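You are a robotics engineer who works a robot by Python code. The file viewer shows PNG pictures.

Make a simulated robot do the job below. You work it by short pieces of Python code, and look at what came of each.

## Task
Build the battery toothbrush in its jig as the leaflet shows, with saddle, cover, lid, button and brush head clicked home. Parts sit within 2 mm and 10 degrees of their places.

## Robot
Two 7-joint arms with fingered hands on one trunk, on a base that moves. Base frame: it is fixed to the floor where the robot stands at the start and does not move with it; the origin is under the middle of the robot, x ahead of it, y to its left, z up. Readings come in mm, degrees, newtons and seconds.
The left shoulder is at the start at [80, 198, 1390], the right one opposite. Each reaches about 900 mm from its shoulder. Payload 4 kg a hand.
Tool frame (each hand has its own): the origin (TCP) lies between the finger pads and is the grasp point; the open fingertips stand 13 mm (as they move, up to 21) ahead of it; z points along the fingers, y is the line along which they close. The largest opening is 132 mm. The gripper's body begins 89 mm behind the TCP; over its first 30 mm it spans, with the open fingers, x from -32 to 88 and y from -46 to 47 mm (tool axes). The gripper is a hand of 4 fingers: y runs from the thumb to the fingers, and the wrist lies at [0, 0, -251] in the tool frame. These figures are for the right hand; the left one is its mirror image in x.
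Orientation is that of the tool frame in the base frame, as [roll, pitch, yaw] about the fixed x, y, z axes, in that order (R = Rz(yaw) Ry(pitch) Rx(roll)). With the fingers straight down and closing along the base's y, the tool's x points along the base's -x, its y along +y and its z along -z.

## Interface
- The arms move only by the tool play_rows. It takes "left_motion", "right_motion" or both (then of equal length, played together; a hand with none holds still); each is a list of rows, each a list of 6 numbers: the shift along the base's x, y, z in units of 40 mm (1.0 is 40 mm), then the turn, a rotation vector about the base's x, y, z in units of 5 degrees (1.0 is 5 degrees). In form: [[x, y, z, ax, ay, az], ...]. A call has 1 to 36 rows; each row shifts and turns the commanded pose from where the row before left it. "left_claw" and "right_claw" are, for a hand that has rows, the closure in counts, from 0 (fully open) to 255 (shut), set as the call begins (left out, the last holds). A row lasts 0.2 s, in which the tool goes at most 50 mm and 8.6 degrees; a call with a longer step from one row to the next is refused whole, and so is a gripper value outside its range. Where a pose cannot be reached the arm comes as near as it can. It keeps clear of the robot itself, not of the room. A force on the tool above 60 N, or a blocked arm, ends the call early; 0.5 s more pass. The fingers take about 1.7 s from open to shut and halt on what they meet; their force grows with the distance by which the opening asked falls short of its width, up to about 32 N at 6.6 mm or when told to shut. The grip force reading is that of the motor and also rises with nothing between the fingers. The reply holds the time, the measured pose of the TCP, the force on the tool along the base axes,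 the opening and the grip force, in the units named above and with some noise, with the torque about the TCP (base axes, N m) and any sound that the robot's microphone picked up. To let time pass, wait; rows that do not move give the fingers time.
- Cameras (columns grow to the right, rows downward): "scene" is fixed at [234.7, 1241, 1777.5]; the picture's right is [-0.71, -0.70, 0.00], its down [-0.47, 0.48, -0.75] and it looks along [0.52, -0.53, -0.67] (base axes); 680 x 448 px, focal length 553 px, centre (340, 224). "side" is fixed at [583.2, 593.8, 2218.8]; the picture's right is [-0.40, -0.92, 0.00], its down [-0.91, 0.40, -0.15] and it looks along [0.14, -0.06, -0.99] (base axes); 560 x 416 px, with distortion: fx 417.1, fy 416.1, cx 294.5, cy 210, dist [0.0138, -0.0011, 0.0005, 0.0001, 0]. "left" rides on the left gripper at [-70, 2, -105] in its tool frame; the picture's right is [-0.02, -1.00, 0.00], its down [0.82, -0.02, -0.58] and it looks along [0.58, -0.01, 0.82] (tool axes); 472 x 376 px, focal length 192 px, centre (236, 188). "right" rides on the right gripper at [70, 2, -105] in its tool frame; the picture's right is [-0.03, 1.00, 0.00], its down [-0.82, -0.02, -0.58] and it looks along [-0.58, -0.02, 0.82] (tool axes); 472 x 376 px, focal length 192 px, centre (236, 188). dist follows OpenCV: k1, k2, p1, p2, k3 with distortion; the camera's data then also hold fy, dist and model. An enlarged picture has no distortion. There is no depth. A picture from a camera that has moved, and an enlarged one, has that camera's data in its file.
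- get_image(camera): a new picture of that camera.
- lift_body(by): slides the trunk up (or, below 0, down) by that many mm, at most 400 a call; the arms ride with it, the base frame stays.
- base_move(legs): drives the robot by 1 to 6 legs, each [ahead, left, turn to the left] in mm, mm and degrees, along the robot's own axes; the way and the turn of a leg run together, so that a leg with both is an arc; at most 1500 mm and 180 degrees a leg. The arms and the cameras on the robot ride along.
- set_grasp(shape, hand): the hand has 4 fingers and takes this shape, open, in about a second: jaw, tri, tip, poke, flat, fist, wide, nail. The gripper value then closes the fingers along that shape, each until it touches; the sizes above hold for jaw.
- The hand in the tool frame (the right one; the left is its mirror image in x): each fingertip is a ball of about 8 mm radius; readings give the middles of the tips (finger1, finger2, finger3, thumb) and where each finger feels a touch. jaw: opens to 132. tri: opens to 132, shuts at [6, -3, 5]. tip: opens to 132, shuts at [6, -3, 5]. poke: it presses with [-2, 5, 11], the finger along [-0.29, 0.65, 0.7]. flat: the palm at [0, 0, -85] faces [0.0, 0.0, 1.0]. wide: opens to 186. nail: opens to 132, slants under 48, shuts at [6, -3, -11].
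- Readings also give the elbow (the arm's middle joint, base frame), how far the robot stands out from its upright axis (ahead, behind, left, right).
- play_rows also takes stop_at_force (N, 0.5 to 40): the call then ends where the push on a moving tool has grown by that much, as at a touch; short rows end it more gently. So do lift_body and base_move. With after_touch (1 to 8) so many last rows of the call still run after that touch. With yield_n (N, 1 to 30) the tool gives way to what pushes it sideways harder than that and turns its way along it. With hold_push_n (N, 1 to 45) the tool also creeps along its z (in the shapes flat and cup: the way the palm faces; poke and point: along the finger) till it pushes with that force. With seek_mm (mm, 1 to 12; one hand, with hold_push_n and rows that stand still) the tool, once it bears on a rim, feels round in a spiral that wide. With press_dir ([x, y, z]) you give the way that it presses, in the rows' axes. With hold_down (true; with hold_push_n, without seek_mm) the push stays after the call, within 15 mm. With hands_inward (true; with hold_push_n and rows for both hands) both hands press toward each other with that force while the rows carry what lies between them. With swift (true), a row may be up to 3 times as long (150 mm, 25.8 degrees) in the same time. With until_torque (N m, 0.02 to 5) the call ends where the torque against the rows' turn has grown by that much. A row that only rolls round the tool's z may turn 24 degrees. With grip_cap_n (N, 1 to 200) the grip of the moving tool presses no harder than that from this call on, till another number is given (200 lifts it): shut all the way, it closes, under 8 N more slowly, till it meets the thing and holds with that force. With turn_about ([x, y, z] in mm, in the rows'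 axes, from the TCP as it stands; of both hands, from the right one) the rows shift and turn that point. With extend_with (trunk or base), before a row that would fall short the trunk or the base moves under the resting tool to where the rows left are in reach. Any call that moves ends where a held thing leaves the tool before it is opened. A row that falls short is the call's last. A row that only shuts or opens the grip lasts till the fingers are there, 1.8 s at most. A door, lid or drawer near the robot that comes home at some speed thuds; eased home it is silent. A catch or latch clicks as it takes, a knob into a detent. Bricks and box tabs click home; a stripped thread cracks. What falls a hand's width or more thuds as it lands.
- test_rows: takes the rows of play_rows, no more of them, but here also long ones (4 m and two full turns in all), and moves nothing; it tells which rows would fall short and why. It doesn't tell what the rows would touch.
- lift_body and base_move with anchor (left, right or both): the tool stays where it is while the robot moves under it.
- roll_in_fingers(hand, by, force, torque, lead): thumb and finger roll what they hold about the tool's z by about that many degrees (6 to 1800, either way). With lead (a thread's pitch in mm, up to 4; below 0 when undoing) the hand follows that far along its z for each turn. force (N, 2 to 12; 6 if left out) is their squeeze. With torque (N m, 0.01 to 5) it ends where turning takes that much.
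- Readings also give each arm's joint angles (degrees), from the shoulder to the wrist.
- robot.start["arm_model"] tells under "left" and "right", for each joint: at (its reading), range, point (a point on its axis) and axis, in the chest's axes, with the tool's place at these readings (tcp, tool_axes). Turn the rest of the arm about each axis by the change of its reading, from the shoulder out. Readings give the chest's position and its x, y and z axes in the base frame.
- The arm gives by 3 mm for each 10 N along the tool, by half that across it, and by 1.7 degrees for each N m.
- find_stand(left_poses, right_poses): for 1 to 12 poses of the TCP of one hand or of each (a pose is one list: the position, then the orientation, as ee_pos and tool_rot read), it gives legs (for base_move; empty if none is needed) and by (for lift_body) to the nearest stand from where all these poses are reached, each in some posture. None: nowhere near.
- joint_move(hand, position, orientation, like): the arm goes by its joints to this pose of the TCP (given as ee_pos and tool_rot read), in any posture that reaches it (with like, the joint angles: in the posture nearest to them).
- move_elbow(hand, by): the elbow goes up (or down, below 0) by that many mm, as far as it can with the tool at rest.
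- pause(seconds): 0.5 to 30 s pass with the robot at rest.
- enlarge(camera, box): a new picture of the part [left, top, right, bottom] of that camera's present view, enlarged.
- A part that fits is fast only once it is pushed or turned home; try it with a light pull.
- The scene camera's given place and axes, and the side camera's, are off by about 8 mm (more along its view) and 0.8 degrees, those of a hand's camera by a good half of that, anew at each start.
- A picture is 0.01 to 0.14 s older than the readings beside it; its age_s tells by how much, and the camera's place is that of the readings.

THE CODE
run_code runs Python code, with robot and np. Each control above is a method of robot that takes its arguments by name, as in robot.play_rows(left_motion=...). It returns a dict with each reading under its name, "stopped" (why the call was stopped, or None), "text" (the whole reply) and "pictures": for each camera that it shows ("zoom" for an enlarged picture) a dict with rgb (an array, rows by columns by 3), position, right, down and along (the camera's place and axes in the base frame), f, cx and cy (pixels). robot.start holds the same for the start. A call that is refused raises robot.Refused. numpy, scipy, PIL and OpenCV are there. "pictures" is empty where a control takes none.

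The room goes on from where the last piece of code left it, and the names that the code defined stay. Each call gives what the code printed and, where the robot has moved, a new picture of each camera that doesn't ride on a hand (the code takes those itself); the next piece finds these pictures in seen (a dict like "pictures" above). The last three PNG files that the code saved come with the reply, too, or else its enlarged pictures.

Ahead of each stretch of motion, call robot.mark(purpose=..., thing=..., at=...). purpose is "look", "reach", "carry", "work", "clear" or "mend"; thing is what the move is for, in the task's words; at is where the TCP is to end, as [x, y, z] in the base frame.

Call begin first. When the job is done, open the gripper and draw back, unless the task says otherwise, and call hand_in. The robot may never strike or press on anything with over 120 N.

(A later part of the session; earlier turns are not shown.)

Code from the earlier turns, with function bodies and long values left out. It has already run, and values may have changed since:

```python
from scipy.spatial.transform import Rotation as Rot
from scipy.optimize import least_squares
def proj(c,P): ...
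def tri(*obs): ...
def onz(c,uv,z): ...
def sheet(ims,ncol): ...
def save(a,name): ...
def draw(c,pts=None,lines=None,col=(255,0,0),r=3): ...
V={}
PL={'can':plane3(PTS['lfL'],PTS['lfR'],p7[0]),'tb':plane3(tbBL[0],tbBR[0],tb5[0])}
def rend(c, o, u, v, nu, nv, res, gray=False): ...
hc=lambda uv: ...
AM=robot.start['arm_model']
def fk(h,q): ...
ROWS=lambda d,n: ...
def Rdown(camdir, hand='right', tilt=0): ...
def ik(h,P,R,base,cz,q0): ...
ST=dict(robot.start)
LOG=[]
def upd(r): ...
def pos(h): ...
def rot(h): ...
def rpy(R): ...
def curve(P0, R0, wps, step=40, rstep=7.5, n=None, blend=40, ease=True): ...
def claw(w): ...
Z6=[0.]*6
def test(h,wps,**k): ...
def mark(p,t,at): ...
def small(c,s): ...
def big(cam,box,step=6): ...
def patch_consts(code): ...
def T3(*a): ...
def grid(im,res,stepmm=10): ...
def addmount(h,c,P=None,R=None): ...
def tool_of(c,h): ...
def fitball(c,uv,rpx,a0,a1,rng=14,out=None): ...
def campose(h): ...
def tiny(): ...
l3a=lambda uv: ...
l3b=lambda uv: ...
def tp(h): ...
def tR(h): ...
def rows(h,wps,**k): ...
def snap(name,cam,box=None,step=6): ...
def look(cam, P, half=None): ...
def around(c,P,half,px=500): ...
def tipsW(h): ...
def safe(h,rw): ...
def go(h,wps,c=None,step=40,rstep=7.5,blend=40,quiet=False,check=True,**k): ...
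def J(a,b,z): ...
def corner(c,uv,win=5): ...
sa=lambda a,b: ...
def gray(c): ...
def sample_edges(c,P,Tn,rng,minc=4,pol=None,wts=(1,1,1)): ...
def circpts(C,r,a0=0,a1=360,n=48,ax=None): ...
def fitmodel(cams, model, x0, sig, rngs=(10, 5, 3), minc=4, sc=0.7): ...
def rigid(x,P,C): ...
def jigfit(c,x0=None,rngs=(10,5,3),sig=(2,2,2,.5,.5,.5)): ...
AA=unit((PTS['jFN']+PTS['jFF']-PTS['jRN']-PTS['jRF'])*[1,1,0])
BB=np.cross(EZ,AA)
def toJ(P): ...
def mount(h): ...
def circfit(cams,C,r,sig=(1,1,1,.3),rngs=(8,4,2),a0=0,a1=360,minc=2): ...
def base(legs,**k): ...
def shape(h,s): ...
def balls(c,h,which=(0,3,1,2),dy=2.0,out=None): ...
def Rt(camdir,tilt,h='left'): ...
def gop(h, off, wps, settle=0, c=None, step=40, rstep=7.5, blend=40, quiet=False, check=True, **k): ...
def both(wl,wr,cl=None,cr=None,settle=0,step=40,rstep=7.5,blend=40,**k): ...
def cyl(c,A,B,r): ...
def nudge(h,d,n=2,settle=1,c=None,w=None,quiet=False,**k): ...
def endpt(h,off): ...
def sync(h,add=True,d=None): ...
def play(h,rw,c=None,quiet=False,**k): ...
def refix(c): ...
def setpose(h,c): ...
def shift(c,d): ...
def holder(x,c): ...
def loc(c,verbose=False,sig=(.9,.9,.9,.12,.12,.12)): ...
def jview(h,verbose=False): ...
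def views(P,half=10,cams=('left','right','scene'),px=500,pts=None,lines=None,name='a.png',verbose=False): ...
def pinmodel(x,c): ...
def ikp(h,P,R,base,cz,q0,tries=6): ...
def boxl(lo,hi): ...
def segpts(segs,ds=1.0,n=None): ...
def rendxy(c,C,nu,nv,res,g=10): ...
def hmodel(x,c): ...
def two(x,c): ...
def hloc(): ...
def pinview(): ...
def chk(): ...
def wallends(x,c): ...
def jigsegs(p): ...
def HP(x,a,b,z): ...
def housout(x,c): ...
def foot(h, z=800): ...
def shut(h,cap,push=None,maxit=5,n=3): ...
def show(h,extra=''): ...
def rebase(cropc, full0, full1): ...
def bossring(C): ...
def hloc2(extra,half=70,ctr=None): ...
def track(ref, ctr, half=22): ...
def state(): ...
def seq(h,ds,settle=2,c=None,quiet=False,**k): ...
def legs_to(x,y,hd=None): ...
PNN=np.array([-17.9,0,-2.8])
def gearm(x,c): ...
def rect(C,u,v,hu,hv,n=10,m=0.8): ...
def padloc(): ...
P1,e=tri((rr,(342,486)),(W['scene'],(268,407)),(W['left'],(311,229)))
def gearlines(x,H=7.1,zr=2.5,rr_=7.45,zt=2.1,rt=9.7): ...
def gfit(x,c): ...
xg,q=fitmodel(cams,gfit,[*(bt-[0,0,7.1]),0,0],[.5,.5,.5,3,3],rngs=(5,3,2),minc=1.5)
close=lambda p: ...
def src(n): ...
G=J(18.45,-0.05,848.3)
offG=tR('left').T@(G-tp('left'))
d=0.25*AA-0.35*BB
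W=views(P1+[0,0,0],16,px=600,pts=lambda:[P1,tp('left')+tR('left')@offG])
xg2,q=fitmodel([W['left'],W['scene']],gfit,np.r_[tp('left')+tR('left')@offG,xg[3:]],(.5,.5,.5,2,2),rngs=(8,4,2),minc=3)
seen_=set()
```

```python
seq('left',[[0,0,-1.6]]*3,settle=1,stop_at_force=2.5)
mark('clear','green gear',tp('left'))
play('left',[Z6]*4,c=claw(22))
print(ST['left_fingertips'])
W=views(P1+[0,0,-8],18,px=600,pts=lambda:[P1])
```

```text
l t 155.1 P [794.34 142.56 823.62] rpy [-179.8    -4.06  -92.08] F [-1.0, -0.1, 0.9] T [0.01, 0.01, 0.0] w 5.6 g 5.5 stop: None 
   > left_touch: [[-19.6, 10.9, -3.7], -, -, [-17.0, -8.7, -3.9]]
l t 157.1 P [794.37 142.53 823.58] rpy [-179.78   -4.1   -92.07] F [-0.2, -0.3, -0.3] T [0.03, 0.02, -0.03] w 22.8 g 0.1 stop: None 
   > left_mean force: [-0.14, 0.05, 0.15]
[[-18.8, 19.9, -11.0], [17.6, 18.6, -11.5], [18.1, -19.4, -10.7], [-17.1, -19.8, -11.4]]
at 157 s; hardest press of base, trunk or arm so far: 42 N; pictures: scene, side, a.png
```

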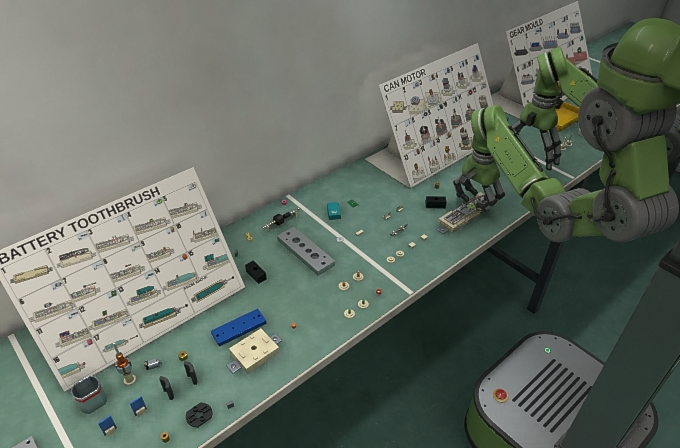

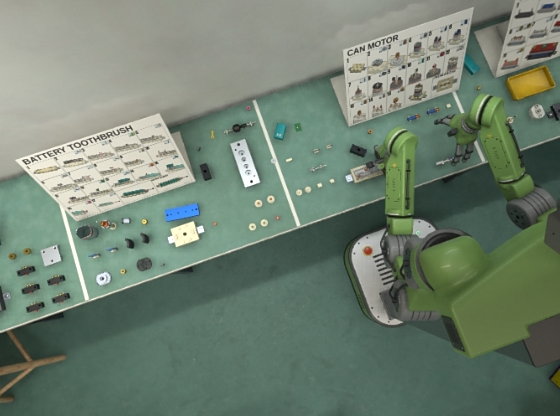

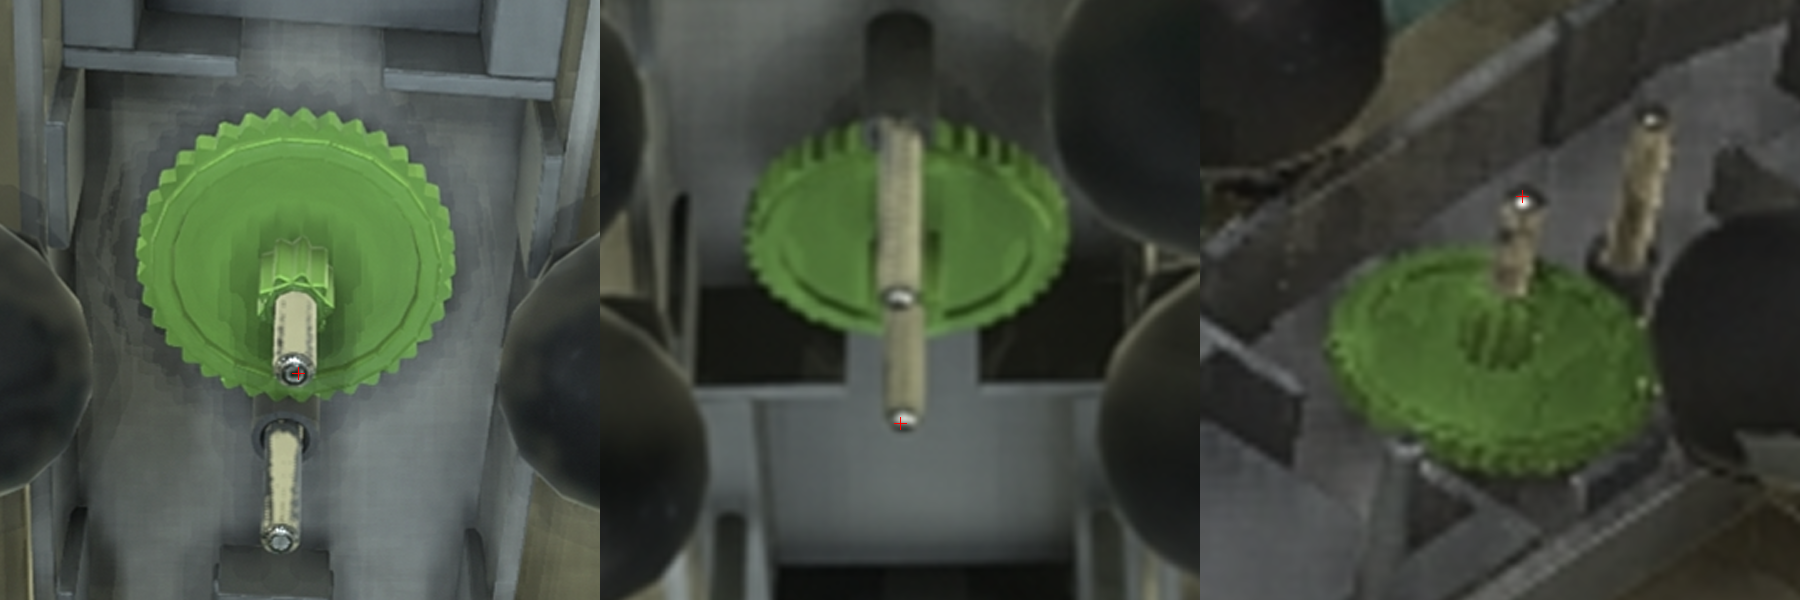

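```python
xg3,q=fitmodel([W['left'],W['scene'],W['right']],gfit,np.r_[J(17.9,0.5,817.9),0,0],(.7,.7,1,2,2),rngs=(8,4,2),minc=3)
print(toJ(xg3[:3]),xg3[3:],q)
p,e=tri((W['left'],(281,540)),(W['right'],(300,298)),(W['scene'],(453,118))); print(toJ(p),e)
p,e=tri((W['left'],(294,373)),(W['right'],(302,421)),(W['scene'],(322,199))); print(toJ(p),e)
V['L10']=W['left_full']
WG=np.array([967,489,802.])
cs=look('scene',WG); ca=look('side',WG)
ims=[around(cs,WG,30,500),around(ca,WG,30,500)]
for k in ['L2','L3','L4','L5','L6','L7']:
    c=V[k]
    if (WG-c['position'])@c['along']>30:
        u=proj(c,WG); print(k,u,c['rgb'].shape,np.linalg.norm(WG-c['position']))
        if 0<u[0]<c['rgb'].shape[1] and 0<u[1]<c['rgb'].shape[0]: ims.append(around(c,WG,30,500))
save(sheet(ims,3),'a.png')
p=PL['tb']; save(rend(V['CA'],p['o']+210*p['u']+140*p['v'],p['u'],p['v'],1700,1160,0.25),'b.png')
```

```text
[ 17.73   0.29 817.7 ] [ 1.61 -0.15] (112, 0.84, 0.36)
[ 30.     0.24 831.44] [0.07, 0.09, 0.07]
[ 17.87   0.42 831.51] [0.09, 0.02, 0.08]
L2 [2506.69  544.7 ] (1863, 2835, 3) 345.37577055427096
L3 [3823.34 -178.99] (1863, 2835, 3) 243.97804324039177
at 157 s; hardest press of base, trunk or arm so far: 42 N; pictures: a.png, b.png
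```

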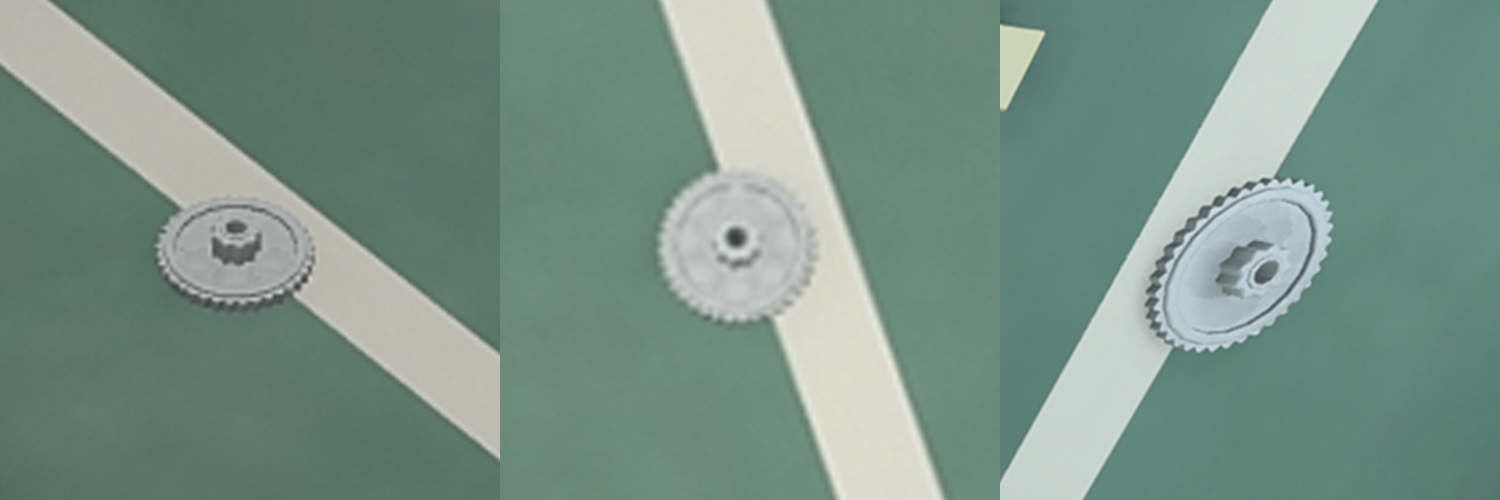

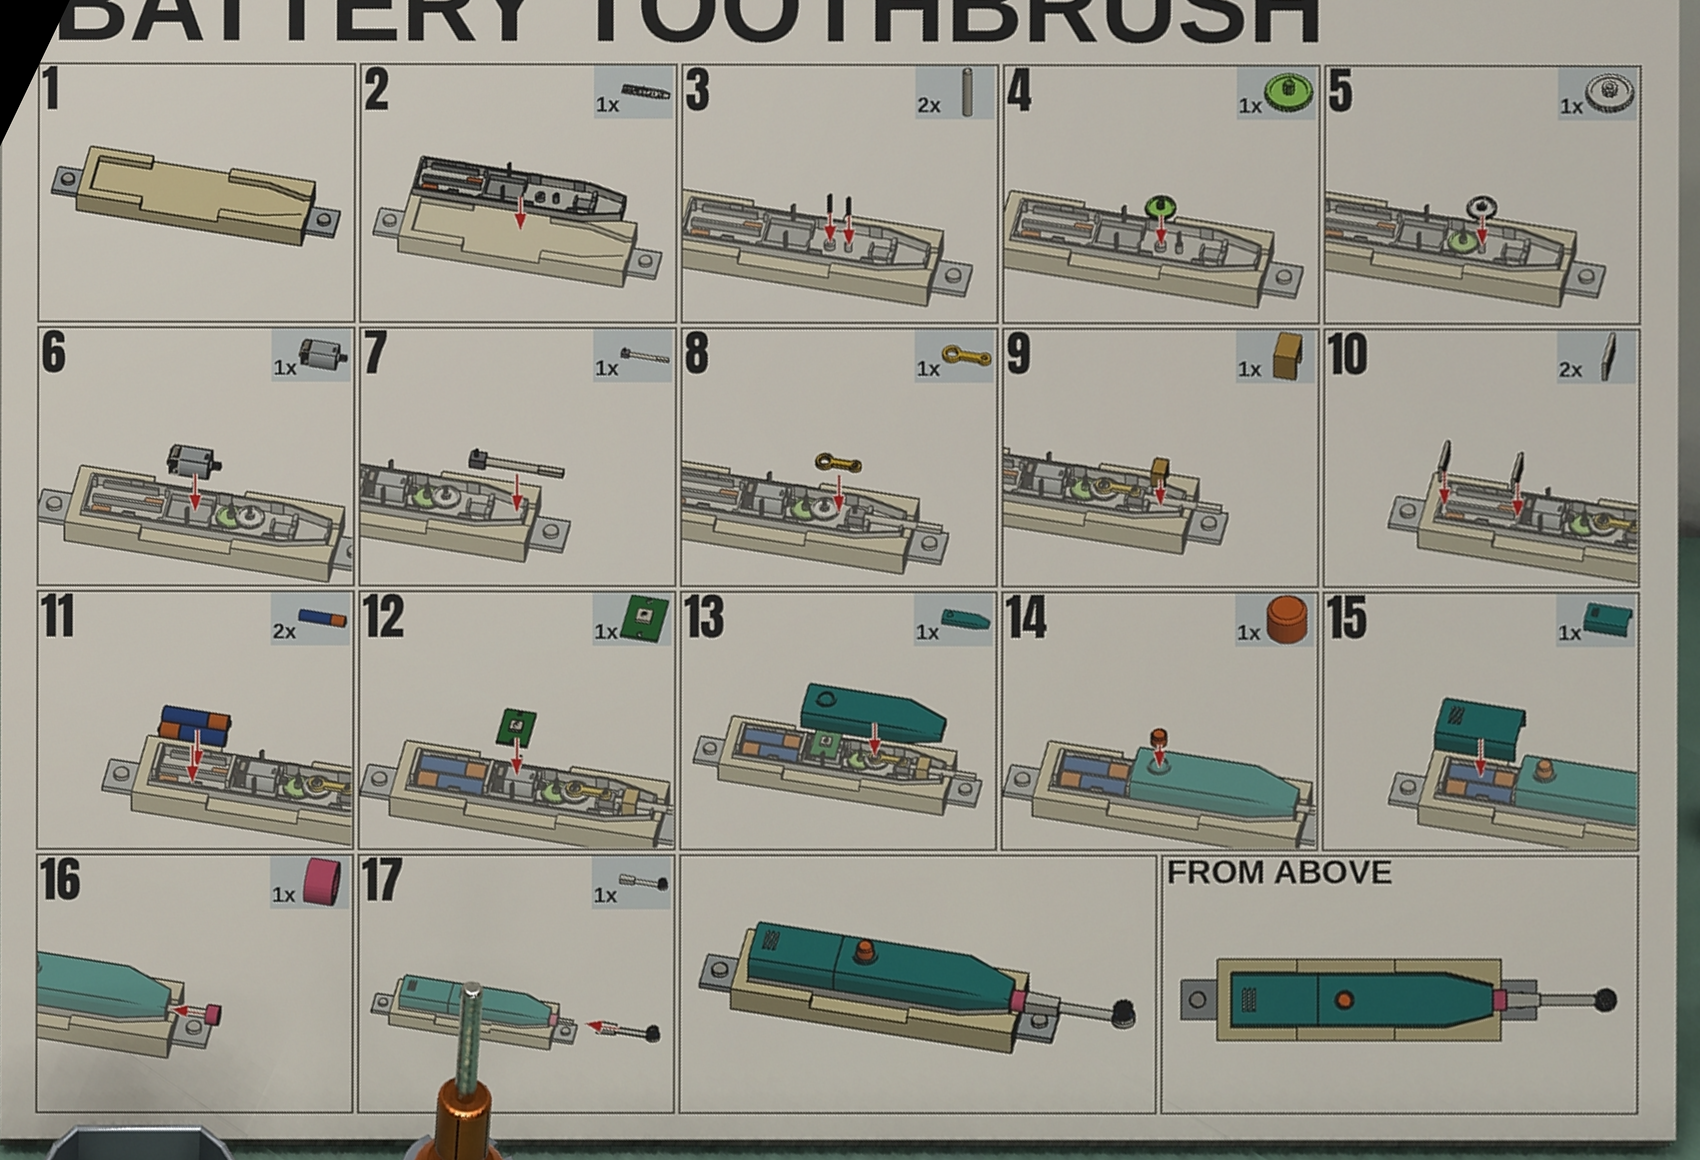

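```python
P2=J(30.15,0.32,831.5)
xw,q=fitmodel([around(cs,WG,30,500),around(ca,WG,30,500)],lambda x,c:circpts(np.r_[x[:2],801.8],x[2]),[*onz(ca,proj(ca,WG),802)[:2],9.3],(2,2,.5),rngs=(16,8,4),minc=3); print(xw,q)
B=ST['robot x, y, heading']; q0=np.array(ST['left_joint angles'])
for cd in (88,100,115,130):
    R=Rt(cd,4); P=np.r_[xw[:2],800]-R@PNN
    print(cd,P,ik('left',P,R,B,1288,q0))
save(rendxy(V['SA'],(960,470,800),1200,1200,0.3,20),'a.png')
print(AM['left']['range'])
```

```text
[967.26 489.6    8.85] (45, 0.84, 0.75)
88 [966.63 471.56 798.46] (array([  25.64,   22.95,   31.03,   39.69,   43.08, -117.31, -163.45]), np.float64(0.006288179340366436), array([1388.6 , 1288.5 , 1134.05, 1064.81, 1035.4 , 1049.25,  979.42]))
100 [970.4  471.82 798.46] (array([  25.64,   22.8 ,   31.66,   38.99,   42.5 , -115.8 , -152.3 ]), np.float64(0.006108101604415977), array([1388.6 , 1288.5 , 1133.87, 1065.97, 1036.18, 1049.25,  979.42]))
115 [974.89 473.24 798.46] (array([  25.64,   22.63,   32.42,   38.14,   41.54, -113.89, -138.37]), np.float64(0.005915069694916415), array([1388.6 , 1288.5 , 1133.68, 1067.38, 1037.14, 1049.25,  979.42]))
130 [978.87 475.77 798.46] (array([  25.64,   22.47,   33.14,   37.32,   40.36, -112.04, -124.41]), np.float64(0.005761029340916297), array([1388.6 , 1288.5 , 1133.5 , 1068.77, 1038.07, 1049.25,  979.42]))
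[[-107.0, 107.0], [-66.0, 124.0], [-26.0, 95.0], [2.0, 147.0], [-164.0, 164.0], [-164.0, 164.0], [-172.0, 172.0]]
at 157 s; hardest press of base, trunk or arm so far: 42 N; pictures: a.png
```

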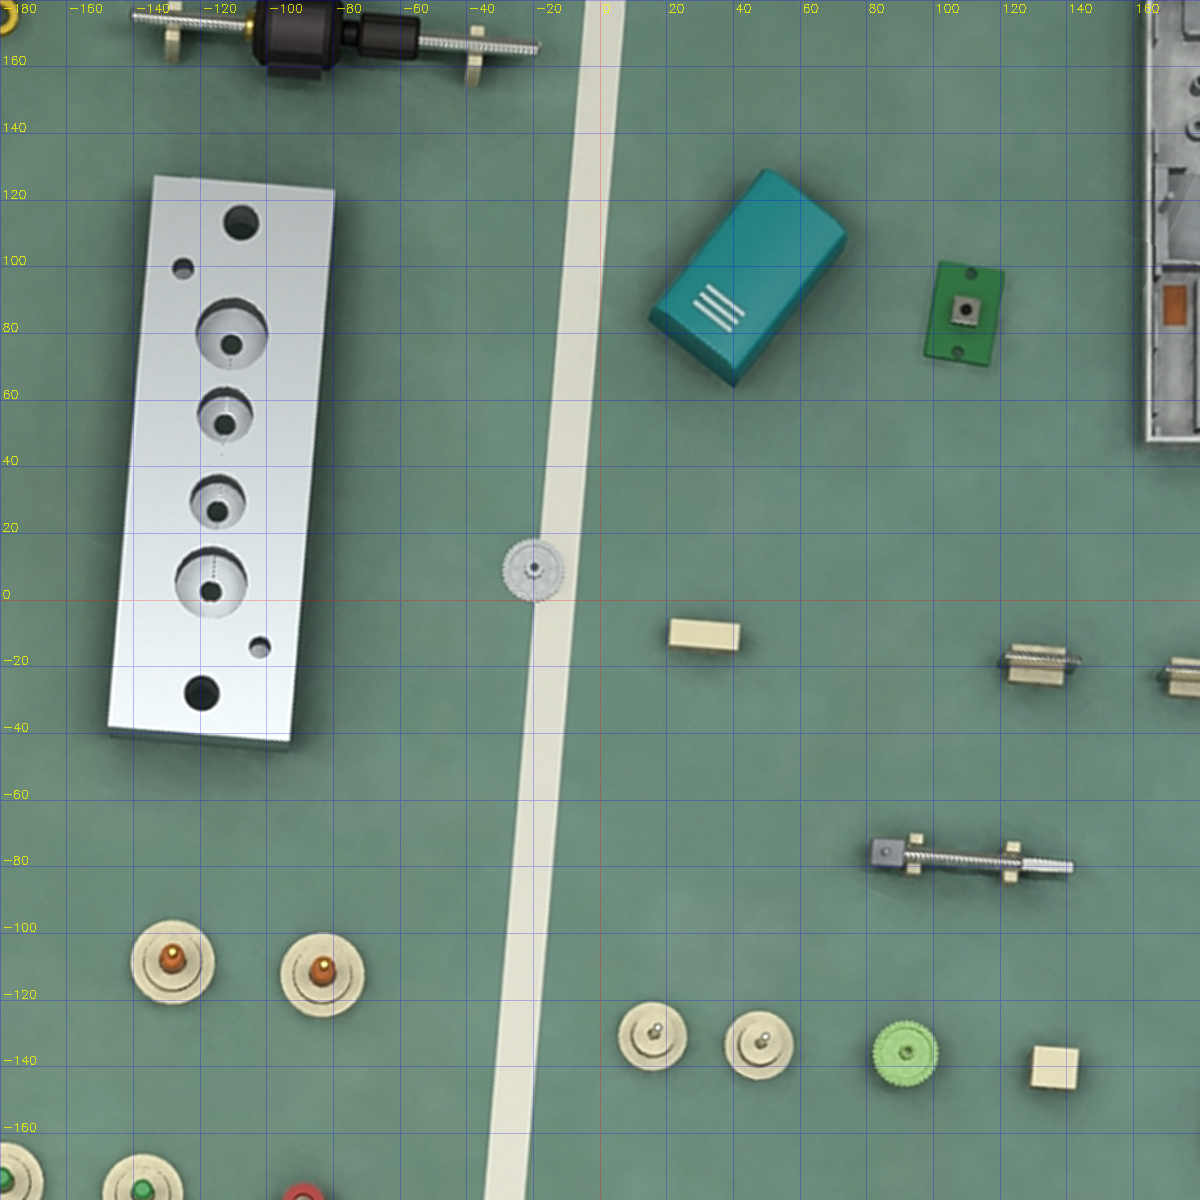

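```python
R=Rt(182,4); Pg=np.r_[xw[:2],800]; P=Pg-R@PNN
print(ik('left',P,R,B,1288,q0))
mark('reach','white gear',P)
p0=tp('left')
go('left',[(p0+[0,0,35],tR('left')),(np.array([900,330,885]),Rt(135,4)),(P+[0,0,45],R),(P+[0,0,22],R)],blend=25)
play('left',[Z6]*2,quiet=True)
c=look('left',Pg,40); V['L11']=c; cs=look('scene',Pg)
save(sheet([draw(around(c,Pg,(60,45),900),[Pg],foot('left')),around(c,Pg+[0,0,3],14,675)],2),'a.png')
```

```text
(array([  25.68,   21.98,   35.42,   34.69,   35.53, -107.34,  -74.95]), np.float64(0.005664097038556087), array([1388.6 , 1288.5 , 1132.95, 1073.24, 1041.1 , 1049.25,  979.42]))
l t 160.9 P [985.33 490.58 819.26] rpy [179.85  -3.43   2.09] F [0.5, 0.6, -0.3] T [0.0, 0.01, -0.02] w 22.8 g 0.0 stop: None
at 161 s; hardest press of base, trunk or arm so far: 42 N; pictures: scene, side, a.png
```

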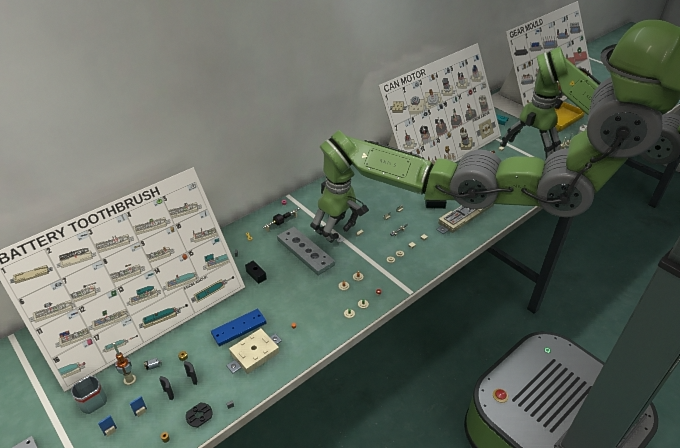

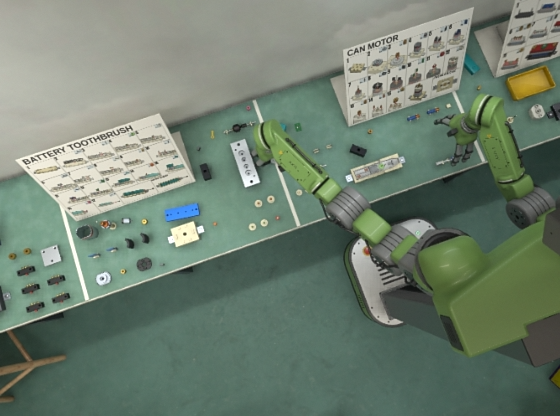

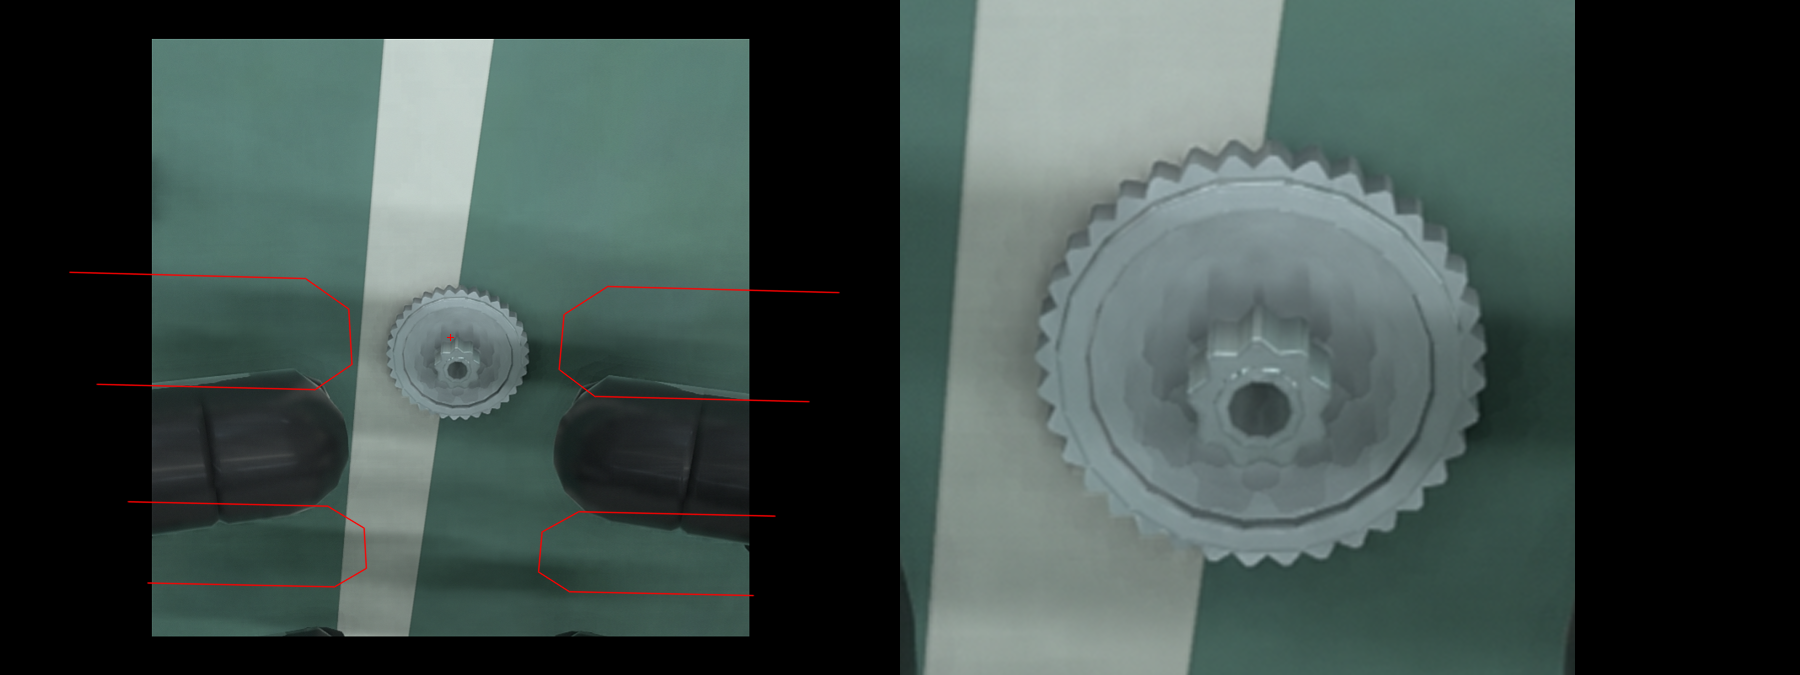

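```python
ca_=around(c,Pg+[0,0,3],14,675)
pc=onz(ca_,(359,409),806.5); print('bore top',pc)
x,q=fitmodel([ca_],lambda x,c:circpts(np.r_[x[:2],802.3],x[2],n=60),[Pg[0]+1,Pg[1]+1,7.4],(2,2,.4),rngs=(20,8,4),minc=3); print(x,q)
ptp,ptR=tool_of(c,'left'); print(ptp,tp('left'))
save(draw(ca_,[pc],[list(circpts(np.r_[x[:2],802.3],x[2],n=60)[0]),list(circpts(np.r_[x[:2],801.9],9.45,n=60)[0]),list(circpts(np.r_[x[:2],800],9.45,n=60)[0])]),'a.png')
```

```text
bore top [968.6  490.63 806.5 ]
[968.33 490.21   7.82] (38, 0.47, 1.01)
[985.41 491.16 818.72] [985.39 490.56 819.05]
at 161 s; hardest press of base, trunk or arm so far: 42 N; pictures: a.png
```

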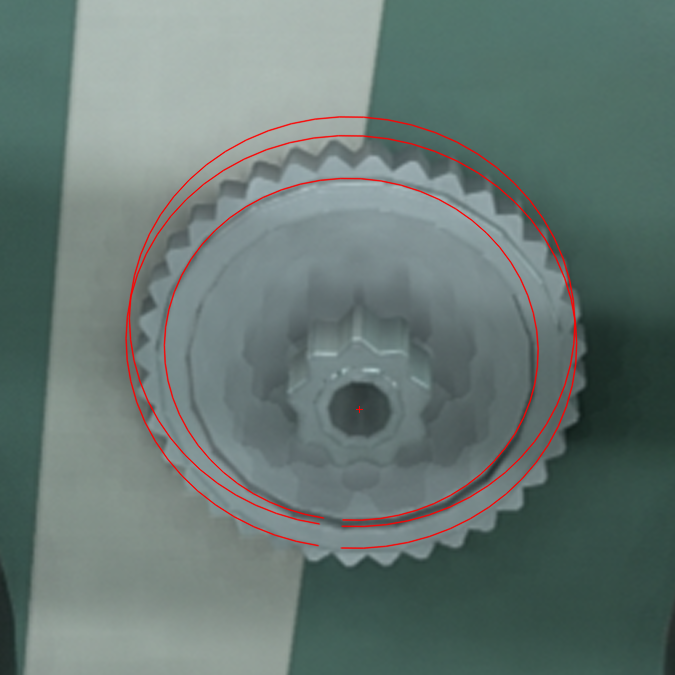

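```python
pts=np.array([onz(ca_,u,801.9) for u in [(138,358),(586,380),(374,155),(350,567),(192,205),(547,252),(521,505),(243,540)]])
f=least_squares(lambda x:np.linalg.norm(pts[:,:2]-x[:2],axis=1)-x[2],[968,490,9.3]); print(f.x,f.fun)
Pg=np.r_[f.x[:2],800]-(ptp-tp('left'))*[1,1,0]
print(Pg)
R=Rt(182,4)
mark('reach','white gear',Pg-R@PNN)
gop('left',PNN,[(Pg+[0,0,2.0],R)],settle=1,step=8)
play('left',[Z6]*4,hold_push_n=3)
c=look('left',Pg,30)
save(draw(around(c,Pg,(25,18),900),[tp('left')+tR('left')@PNN],foot('left')),'a.png')
```

```text
[969.16 490.54   9.57] [-0.32  0.08 -0.08  0.01  0.33 -0.11 -0.02  0.11]
[969.15 489.94 800.  ]
l t 162.7 P [987.86 490.57 800.2 ] rpy [-179.99   -4.16    1.98] F [-0.1, -0.9, 0.3] T [-0.05, -0.02, -0.01] w 22.8 g 0.0 stop: None pt [969.81 489.95 801.69]
l t 163.8 P [988.28 490.64 798.35] rpy [179.99  -4.22   2.02] F [0.2, -0.3, 2.9] T [-0.01, 0.08, 0.01] w 23.4 g 0.1 stop: None 
   > left_mean force: [-0.45, -0.11, 1.77]
   > left_touch: [[-23.4, 14.0, -3.7], -, -, [-22.0, -14.7, -3.0]]
at 164 s; hardest press of base, trunk or arm so far: 42 N; pictures: scene, side, a.png
```

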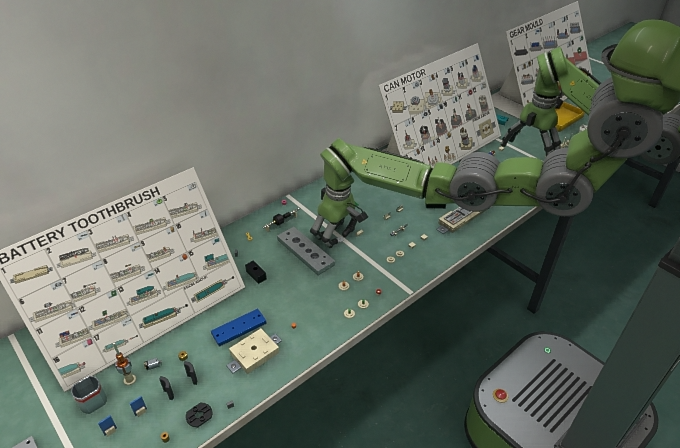

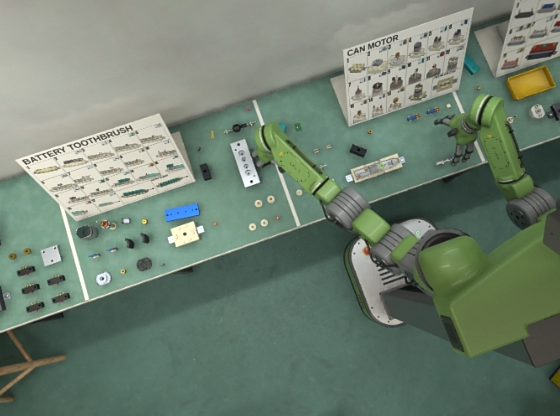

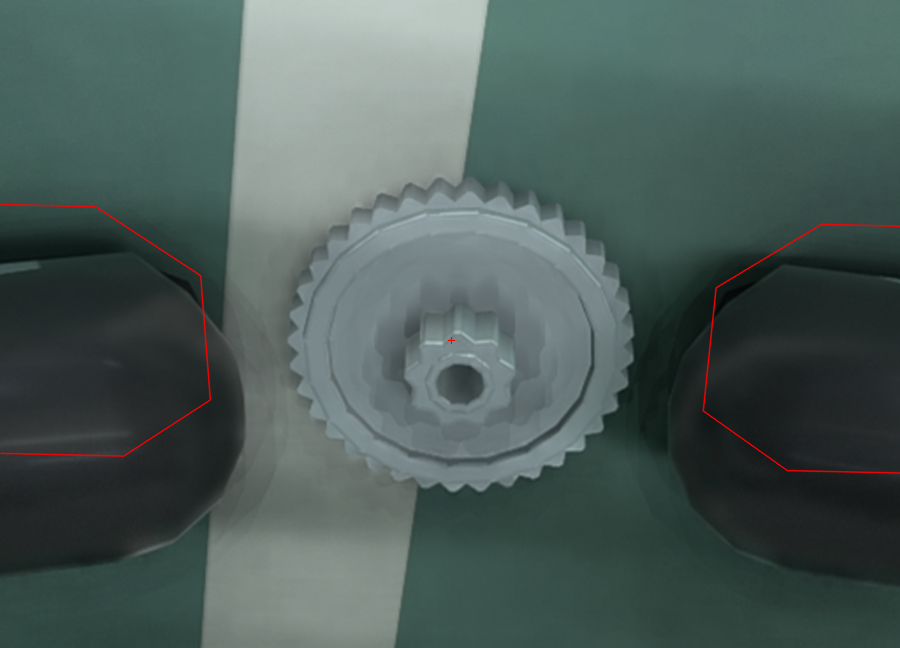

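```python
play('left',[Z6]*8,c=255,grip_cap_n=5,hold_push_n=3); print(ST['left_fingertips'])
c0=look('left',Pg,30)
save(draw(around(c0,Pg,(25,18),900),[tp('left')+tR('left')@PNN]),'a.png')
```

```text
l t 165.6 P [988.5  491.07 798.7 ] rpy [-179.86   -4.23    1.98] F [0.0, -0.8, 4.3] T [0.06, 0.09, -0.01] w 5.6 g 5.2 stop: None 
   > left_mean force: [-0.04, -0.63, 3.33]
   > left_touch: [[-20.2, 8.9, -4.2], -, -, [-19.5, -10.2, -4.0]]
[[-17.8, 14.3, -11.2], [17.3, 7.0, -11.1], [18.0, -5.0, -11.1], [-18.1, -15.2, -11.1]]
at 166 s; hardest press of base, trunk or arm so far: 42 N; pictures: scene, side, a.png
```

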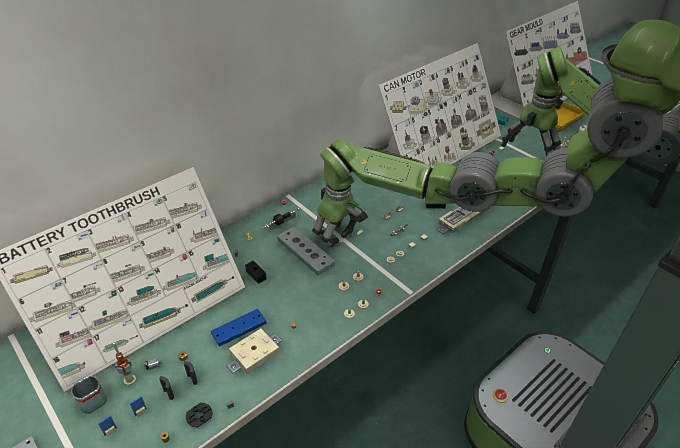

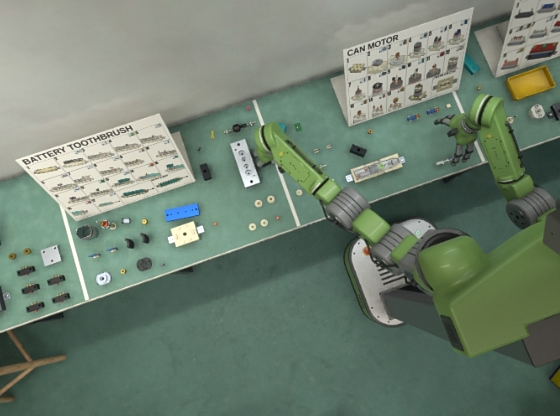

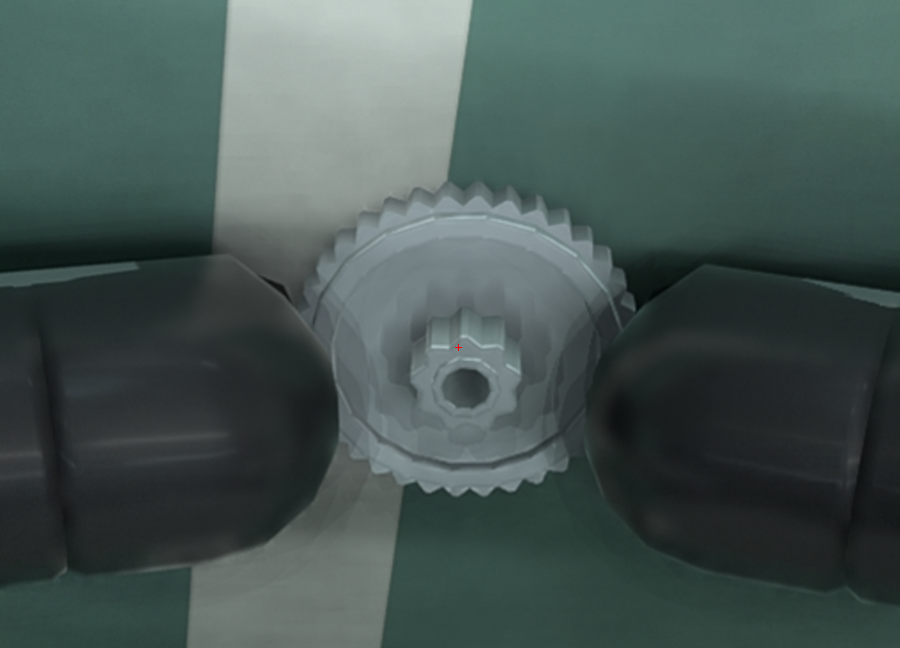

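```python
c1=around(c0,Pg,(25,18),900)
pt_,Rt_=tool_of(c0,'left')
pb=onz(c1,(465,388),806.5); 
pts=np.array([onz(c1,u,801.9) for u in [(477,195),(457,497),(343,242),(608,260),(546,486),(394,484)]])
f=least_squares(lambda x:np.linalg.norm(pts[:,:2]-x[:2],axis=1)-9.5,[968,490]); print(f.x,f.fun,pb)
offW=Rt_.T@(np.r_[f.x,800]-pt_); print(offW)
R=Rt(88,4.2)
mark('carry','white gear',P2+[0,0,-4]-R@offW)
seq('left',[[0,0,6],[0,0,8]],settle=0,quiet=True)
p0=tp('left')+tR('left')@offW
gop('left',offW,[(p0+[0,0,35],None),(np.array([890,320,880]),Rt(135,4)),(P2+[0,0,35],R),(P2+[0,0,13],R)],settle=2,blend=25)
G=lambda:tp('left')+tR('left')@offW
W=views(P2+[0,0,7],20,px=600,pts=lambda:[P2,G()])
print(toJ(G()))
```

```text
[969.96 491.07] [ 0.2  -0.01  0.11  0.01  0.23  0.11] [969.17 490.85 806.5 ]
[-18.59  -0.59  -2.01]
l t 170.1 P [790.91 127.68 844.21] rpy [179.83  -4.25 -92.2 ] F [0.5, -0.8, 0.2] T [0.0, -0.03, 0.0] w 5.5 g 5.0 stop: None pt [792.23 146.33 844.84]
   > left_mean force: [0.01, -0.45, 0.1]
   > left_touch: [[-21.0, 8.6, -3.7], -, -, [-18.7, -10.0, -2.4]]
[ 31.23   0.54 844.49]
at 170 s; hardest press of base, trunk or arm so far: 42 N; pictures: scene, side, a.png
```

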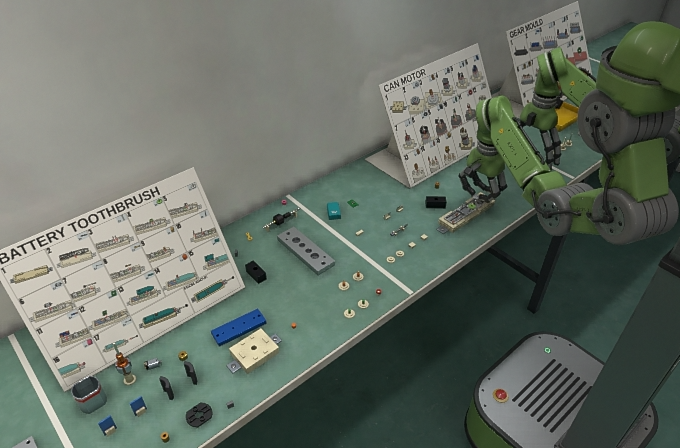

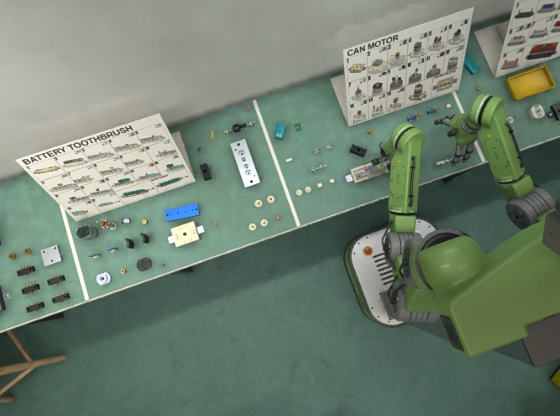

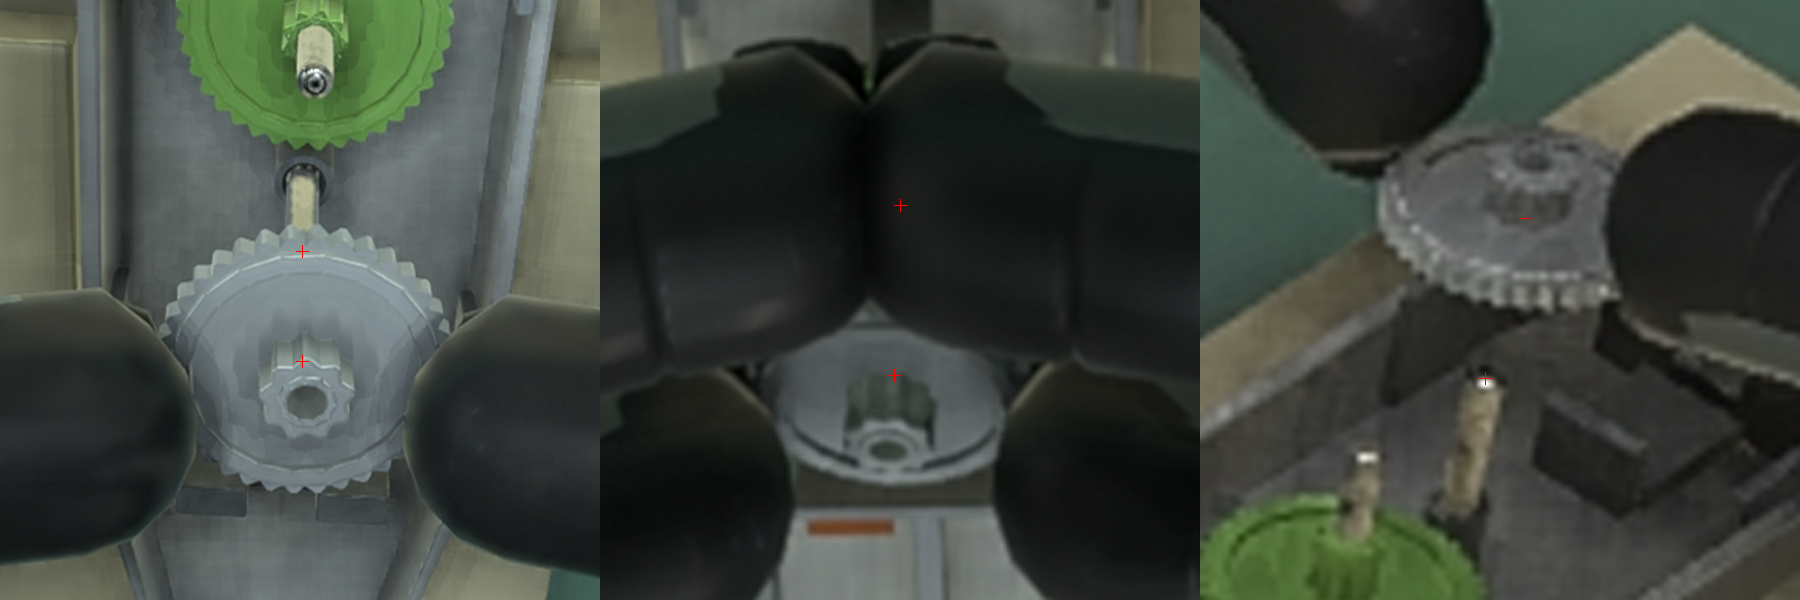

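```python
p,e=tri((W['left'],(305,402)),(W['right'],(286,450)),(W['scene'],(330,155))); print(toJ(p),e)
pp,e=tri((W['left'],(314,82)),(W['scene'],(166,456))); print('pin1',toJ(pp),e)
def wl(x):
    R=Rot.from_rotvec(np.radians([x[3],x[4],0])).as_matrix(); u,v,n=R.T
    return [circpts(x[:3]+n*z,r,n=60,ax=(u,v)) for z,r in((x[5],1.35),(2.3,x[6]),(1.9,9.5),(0,9.5))]
def wfit(x,c):
    L=wl(x); return np.vstack([L[0][0],L[1][0]]),np.vstack([L[0][1],L[1][1]])
x0=np.r_[p-[0,0,6],0,0,6,8.4]
xw,q=fitmodel([W['left'],W['scene'],W['right']],wfit,x0,(1,1,1,2,2,.7,.4),rngs=(8,4,2),minc=3); print(toJ(xw[:3]),xw[3:],q)
save(sheet([draw(W[k],[P2],[list(l[0]) for l in wl(xw)]) for k in ('left','right','scene')],3),'a.png')
```

```text
[ 31.1    0.98 849.59] [0.17, 0.07, 0.13]
pin1 [ 18.06   0.42 831.17] [0.09, 0.09]
[ 31.25   0.94 843.68] [-1.55 -1.15  5.86  8.25] (147, 0.71, 0.64)
at 170 s; hardest press of base, trunk or arm so far: 42 N; pictures: a.png
```

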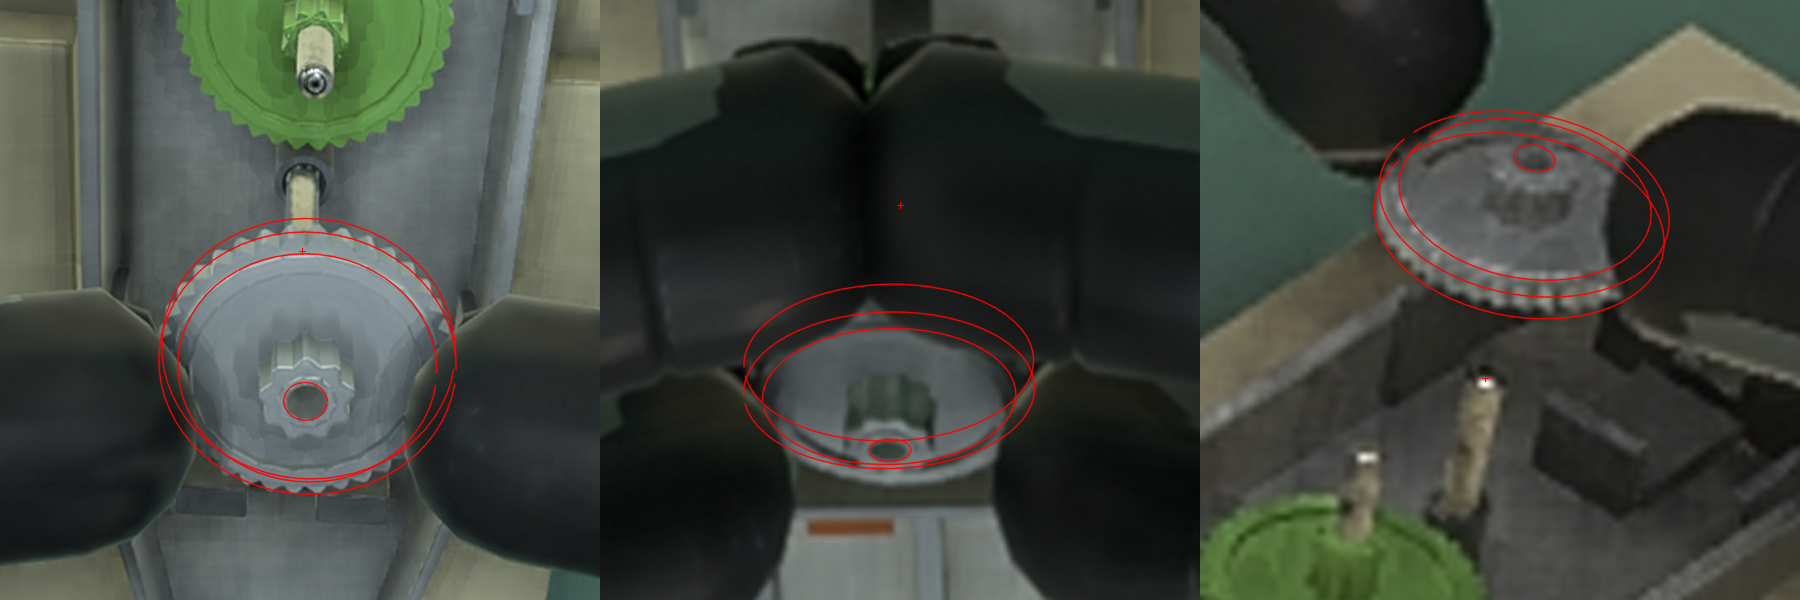

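```python
offW=tR('left').T@(J(31.15,0.95,844.5)-tp('left')); print(offW)
gop('left',offW,[(P2+[0,0,1.0],None)],settle=2,step=7)
W=views(P2+[0,0,1],16,px=600,pts=lambda:[P2,G(),G()+[0,0,5.1]])
print(toJ(G()))
```

```text
[-18.65  -1.    -2.02]
l t 171.2 P [791.45 129.35 831.84] rpy [179.92  -4.22 -92.05] F [-0.3, -0.1, 0.5] T [-0.01, -0.04, 0.01] w 5.5 g 5.3 stop: None pt [793.12 148.05 832.49]
   > left_mean force: [-0.22, -0.46, -0.46]
   > left_touch: [[-21.4, 7.1, -3.4], -, -, [-18.8, -10.1, -3.4]]
[ 30.14   0.43 832.19]
at 171 s; hardest press of base, trunk or arm so far: 42 N; pictures: scene, side, a.png
```

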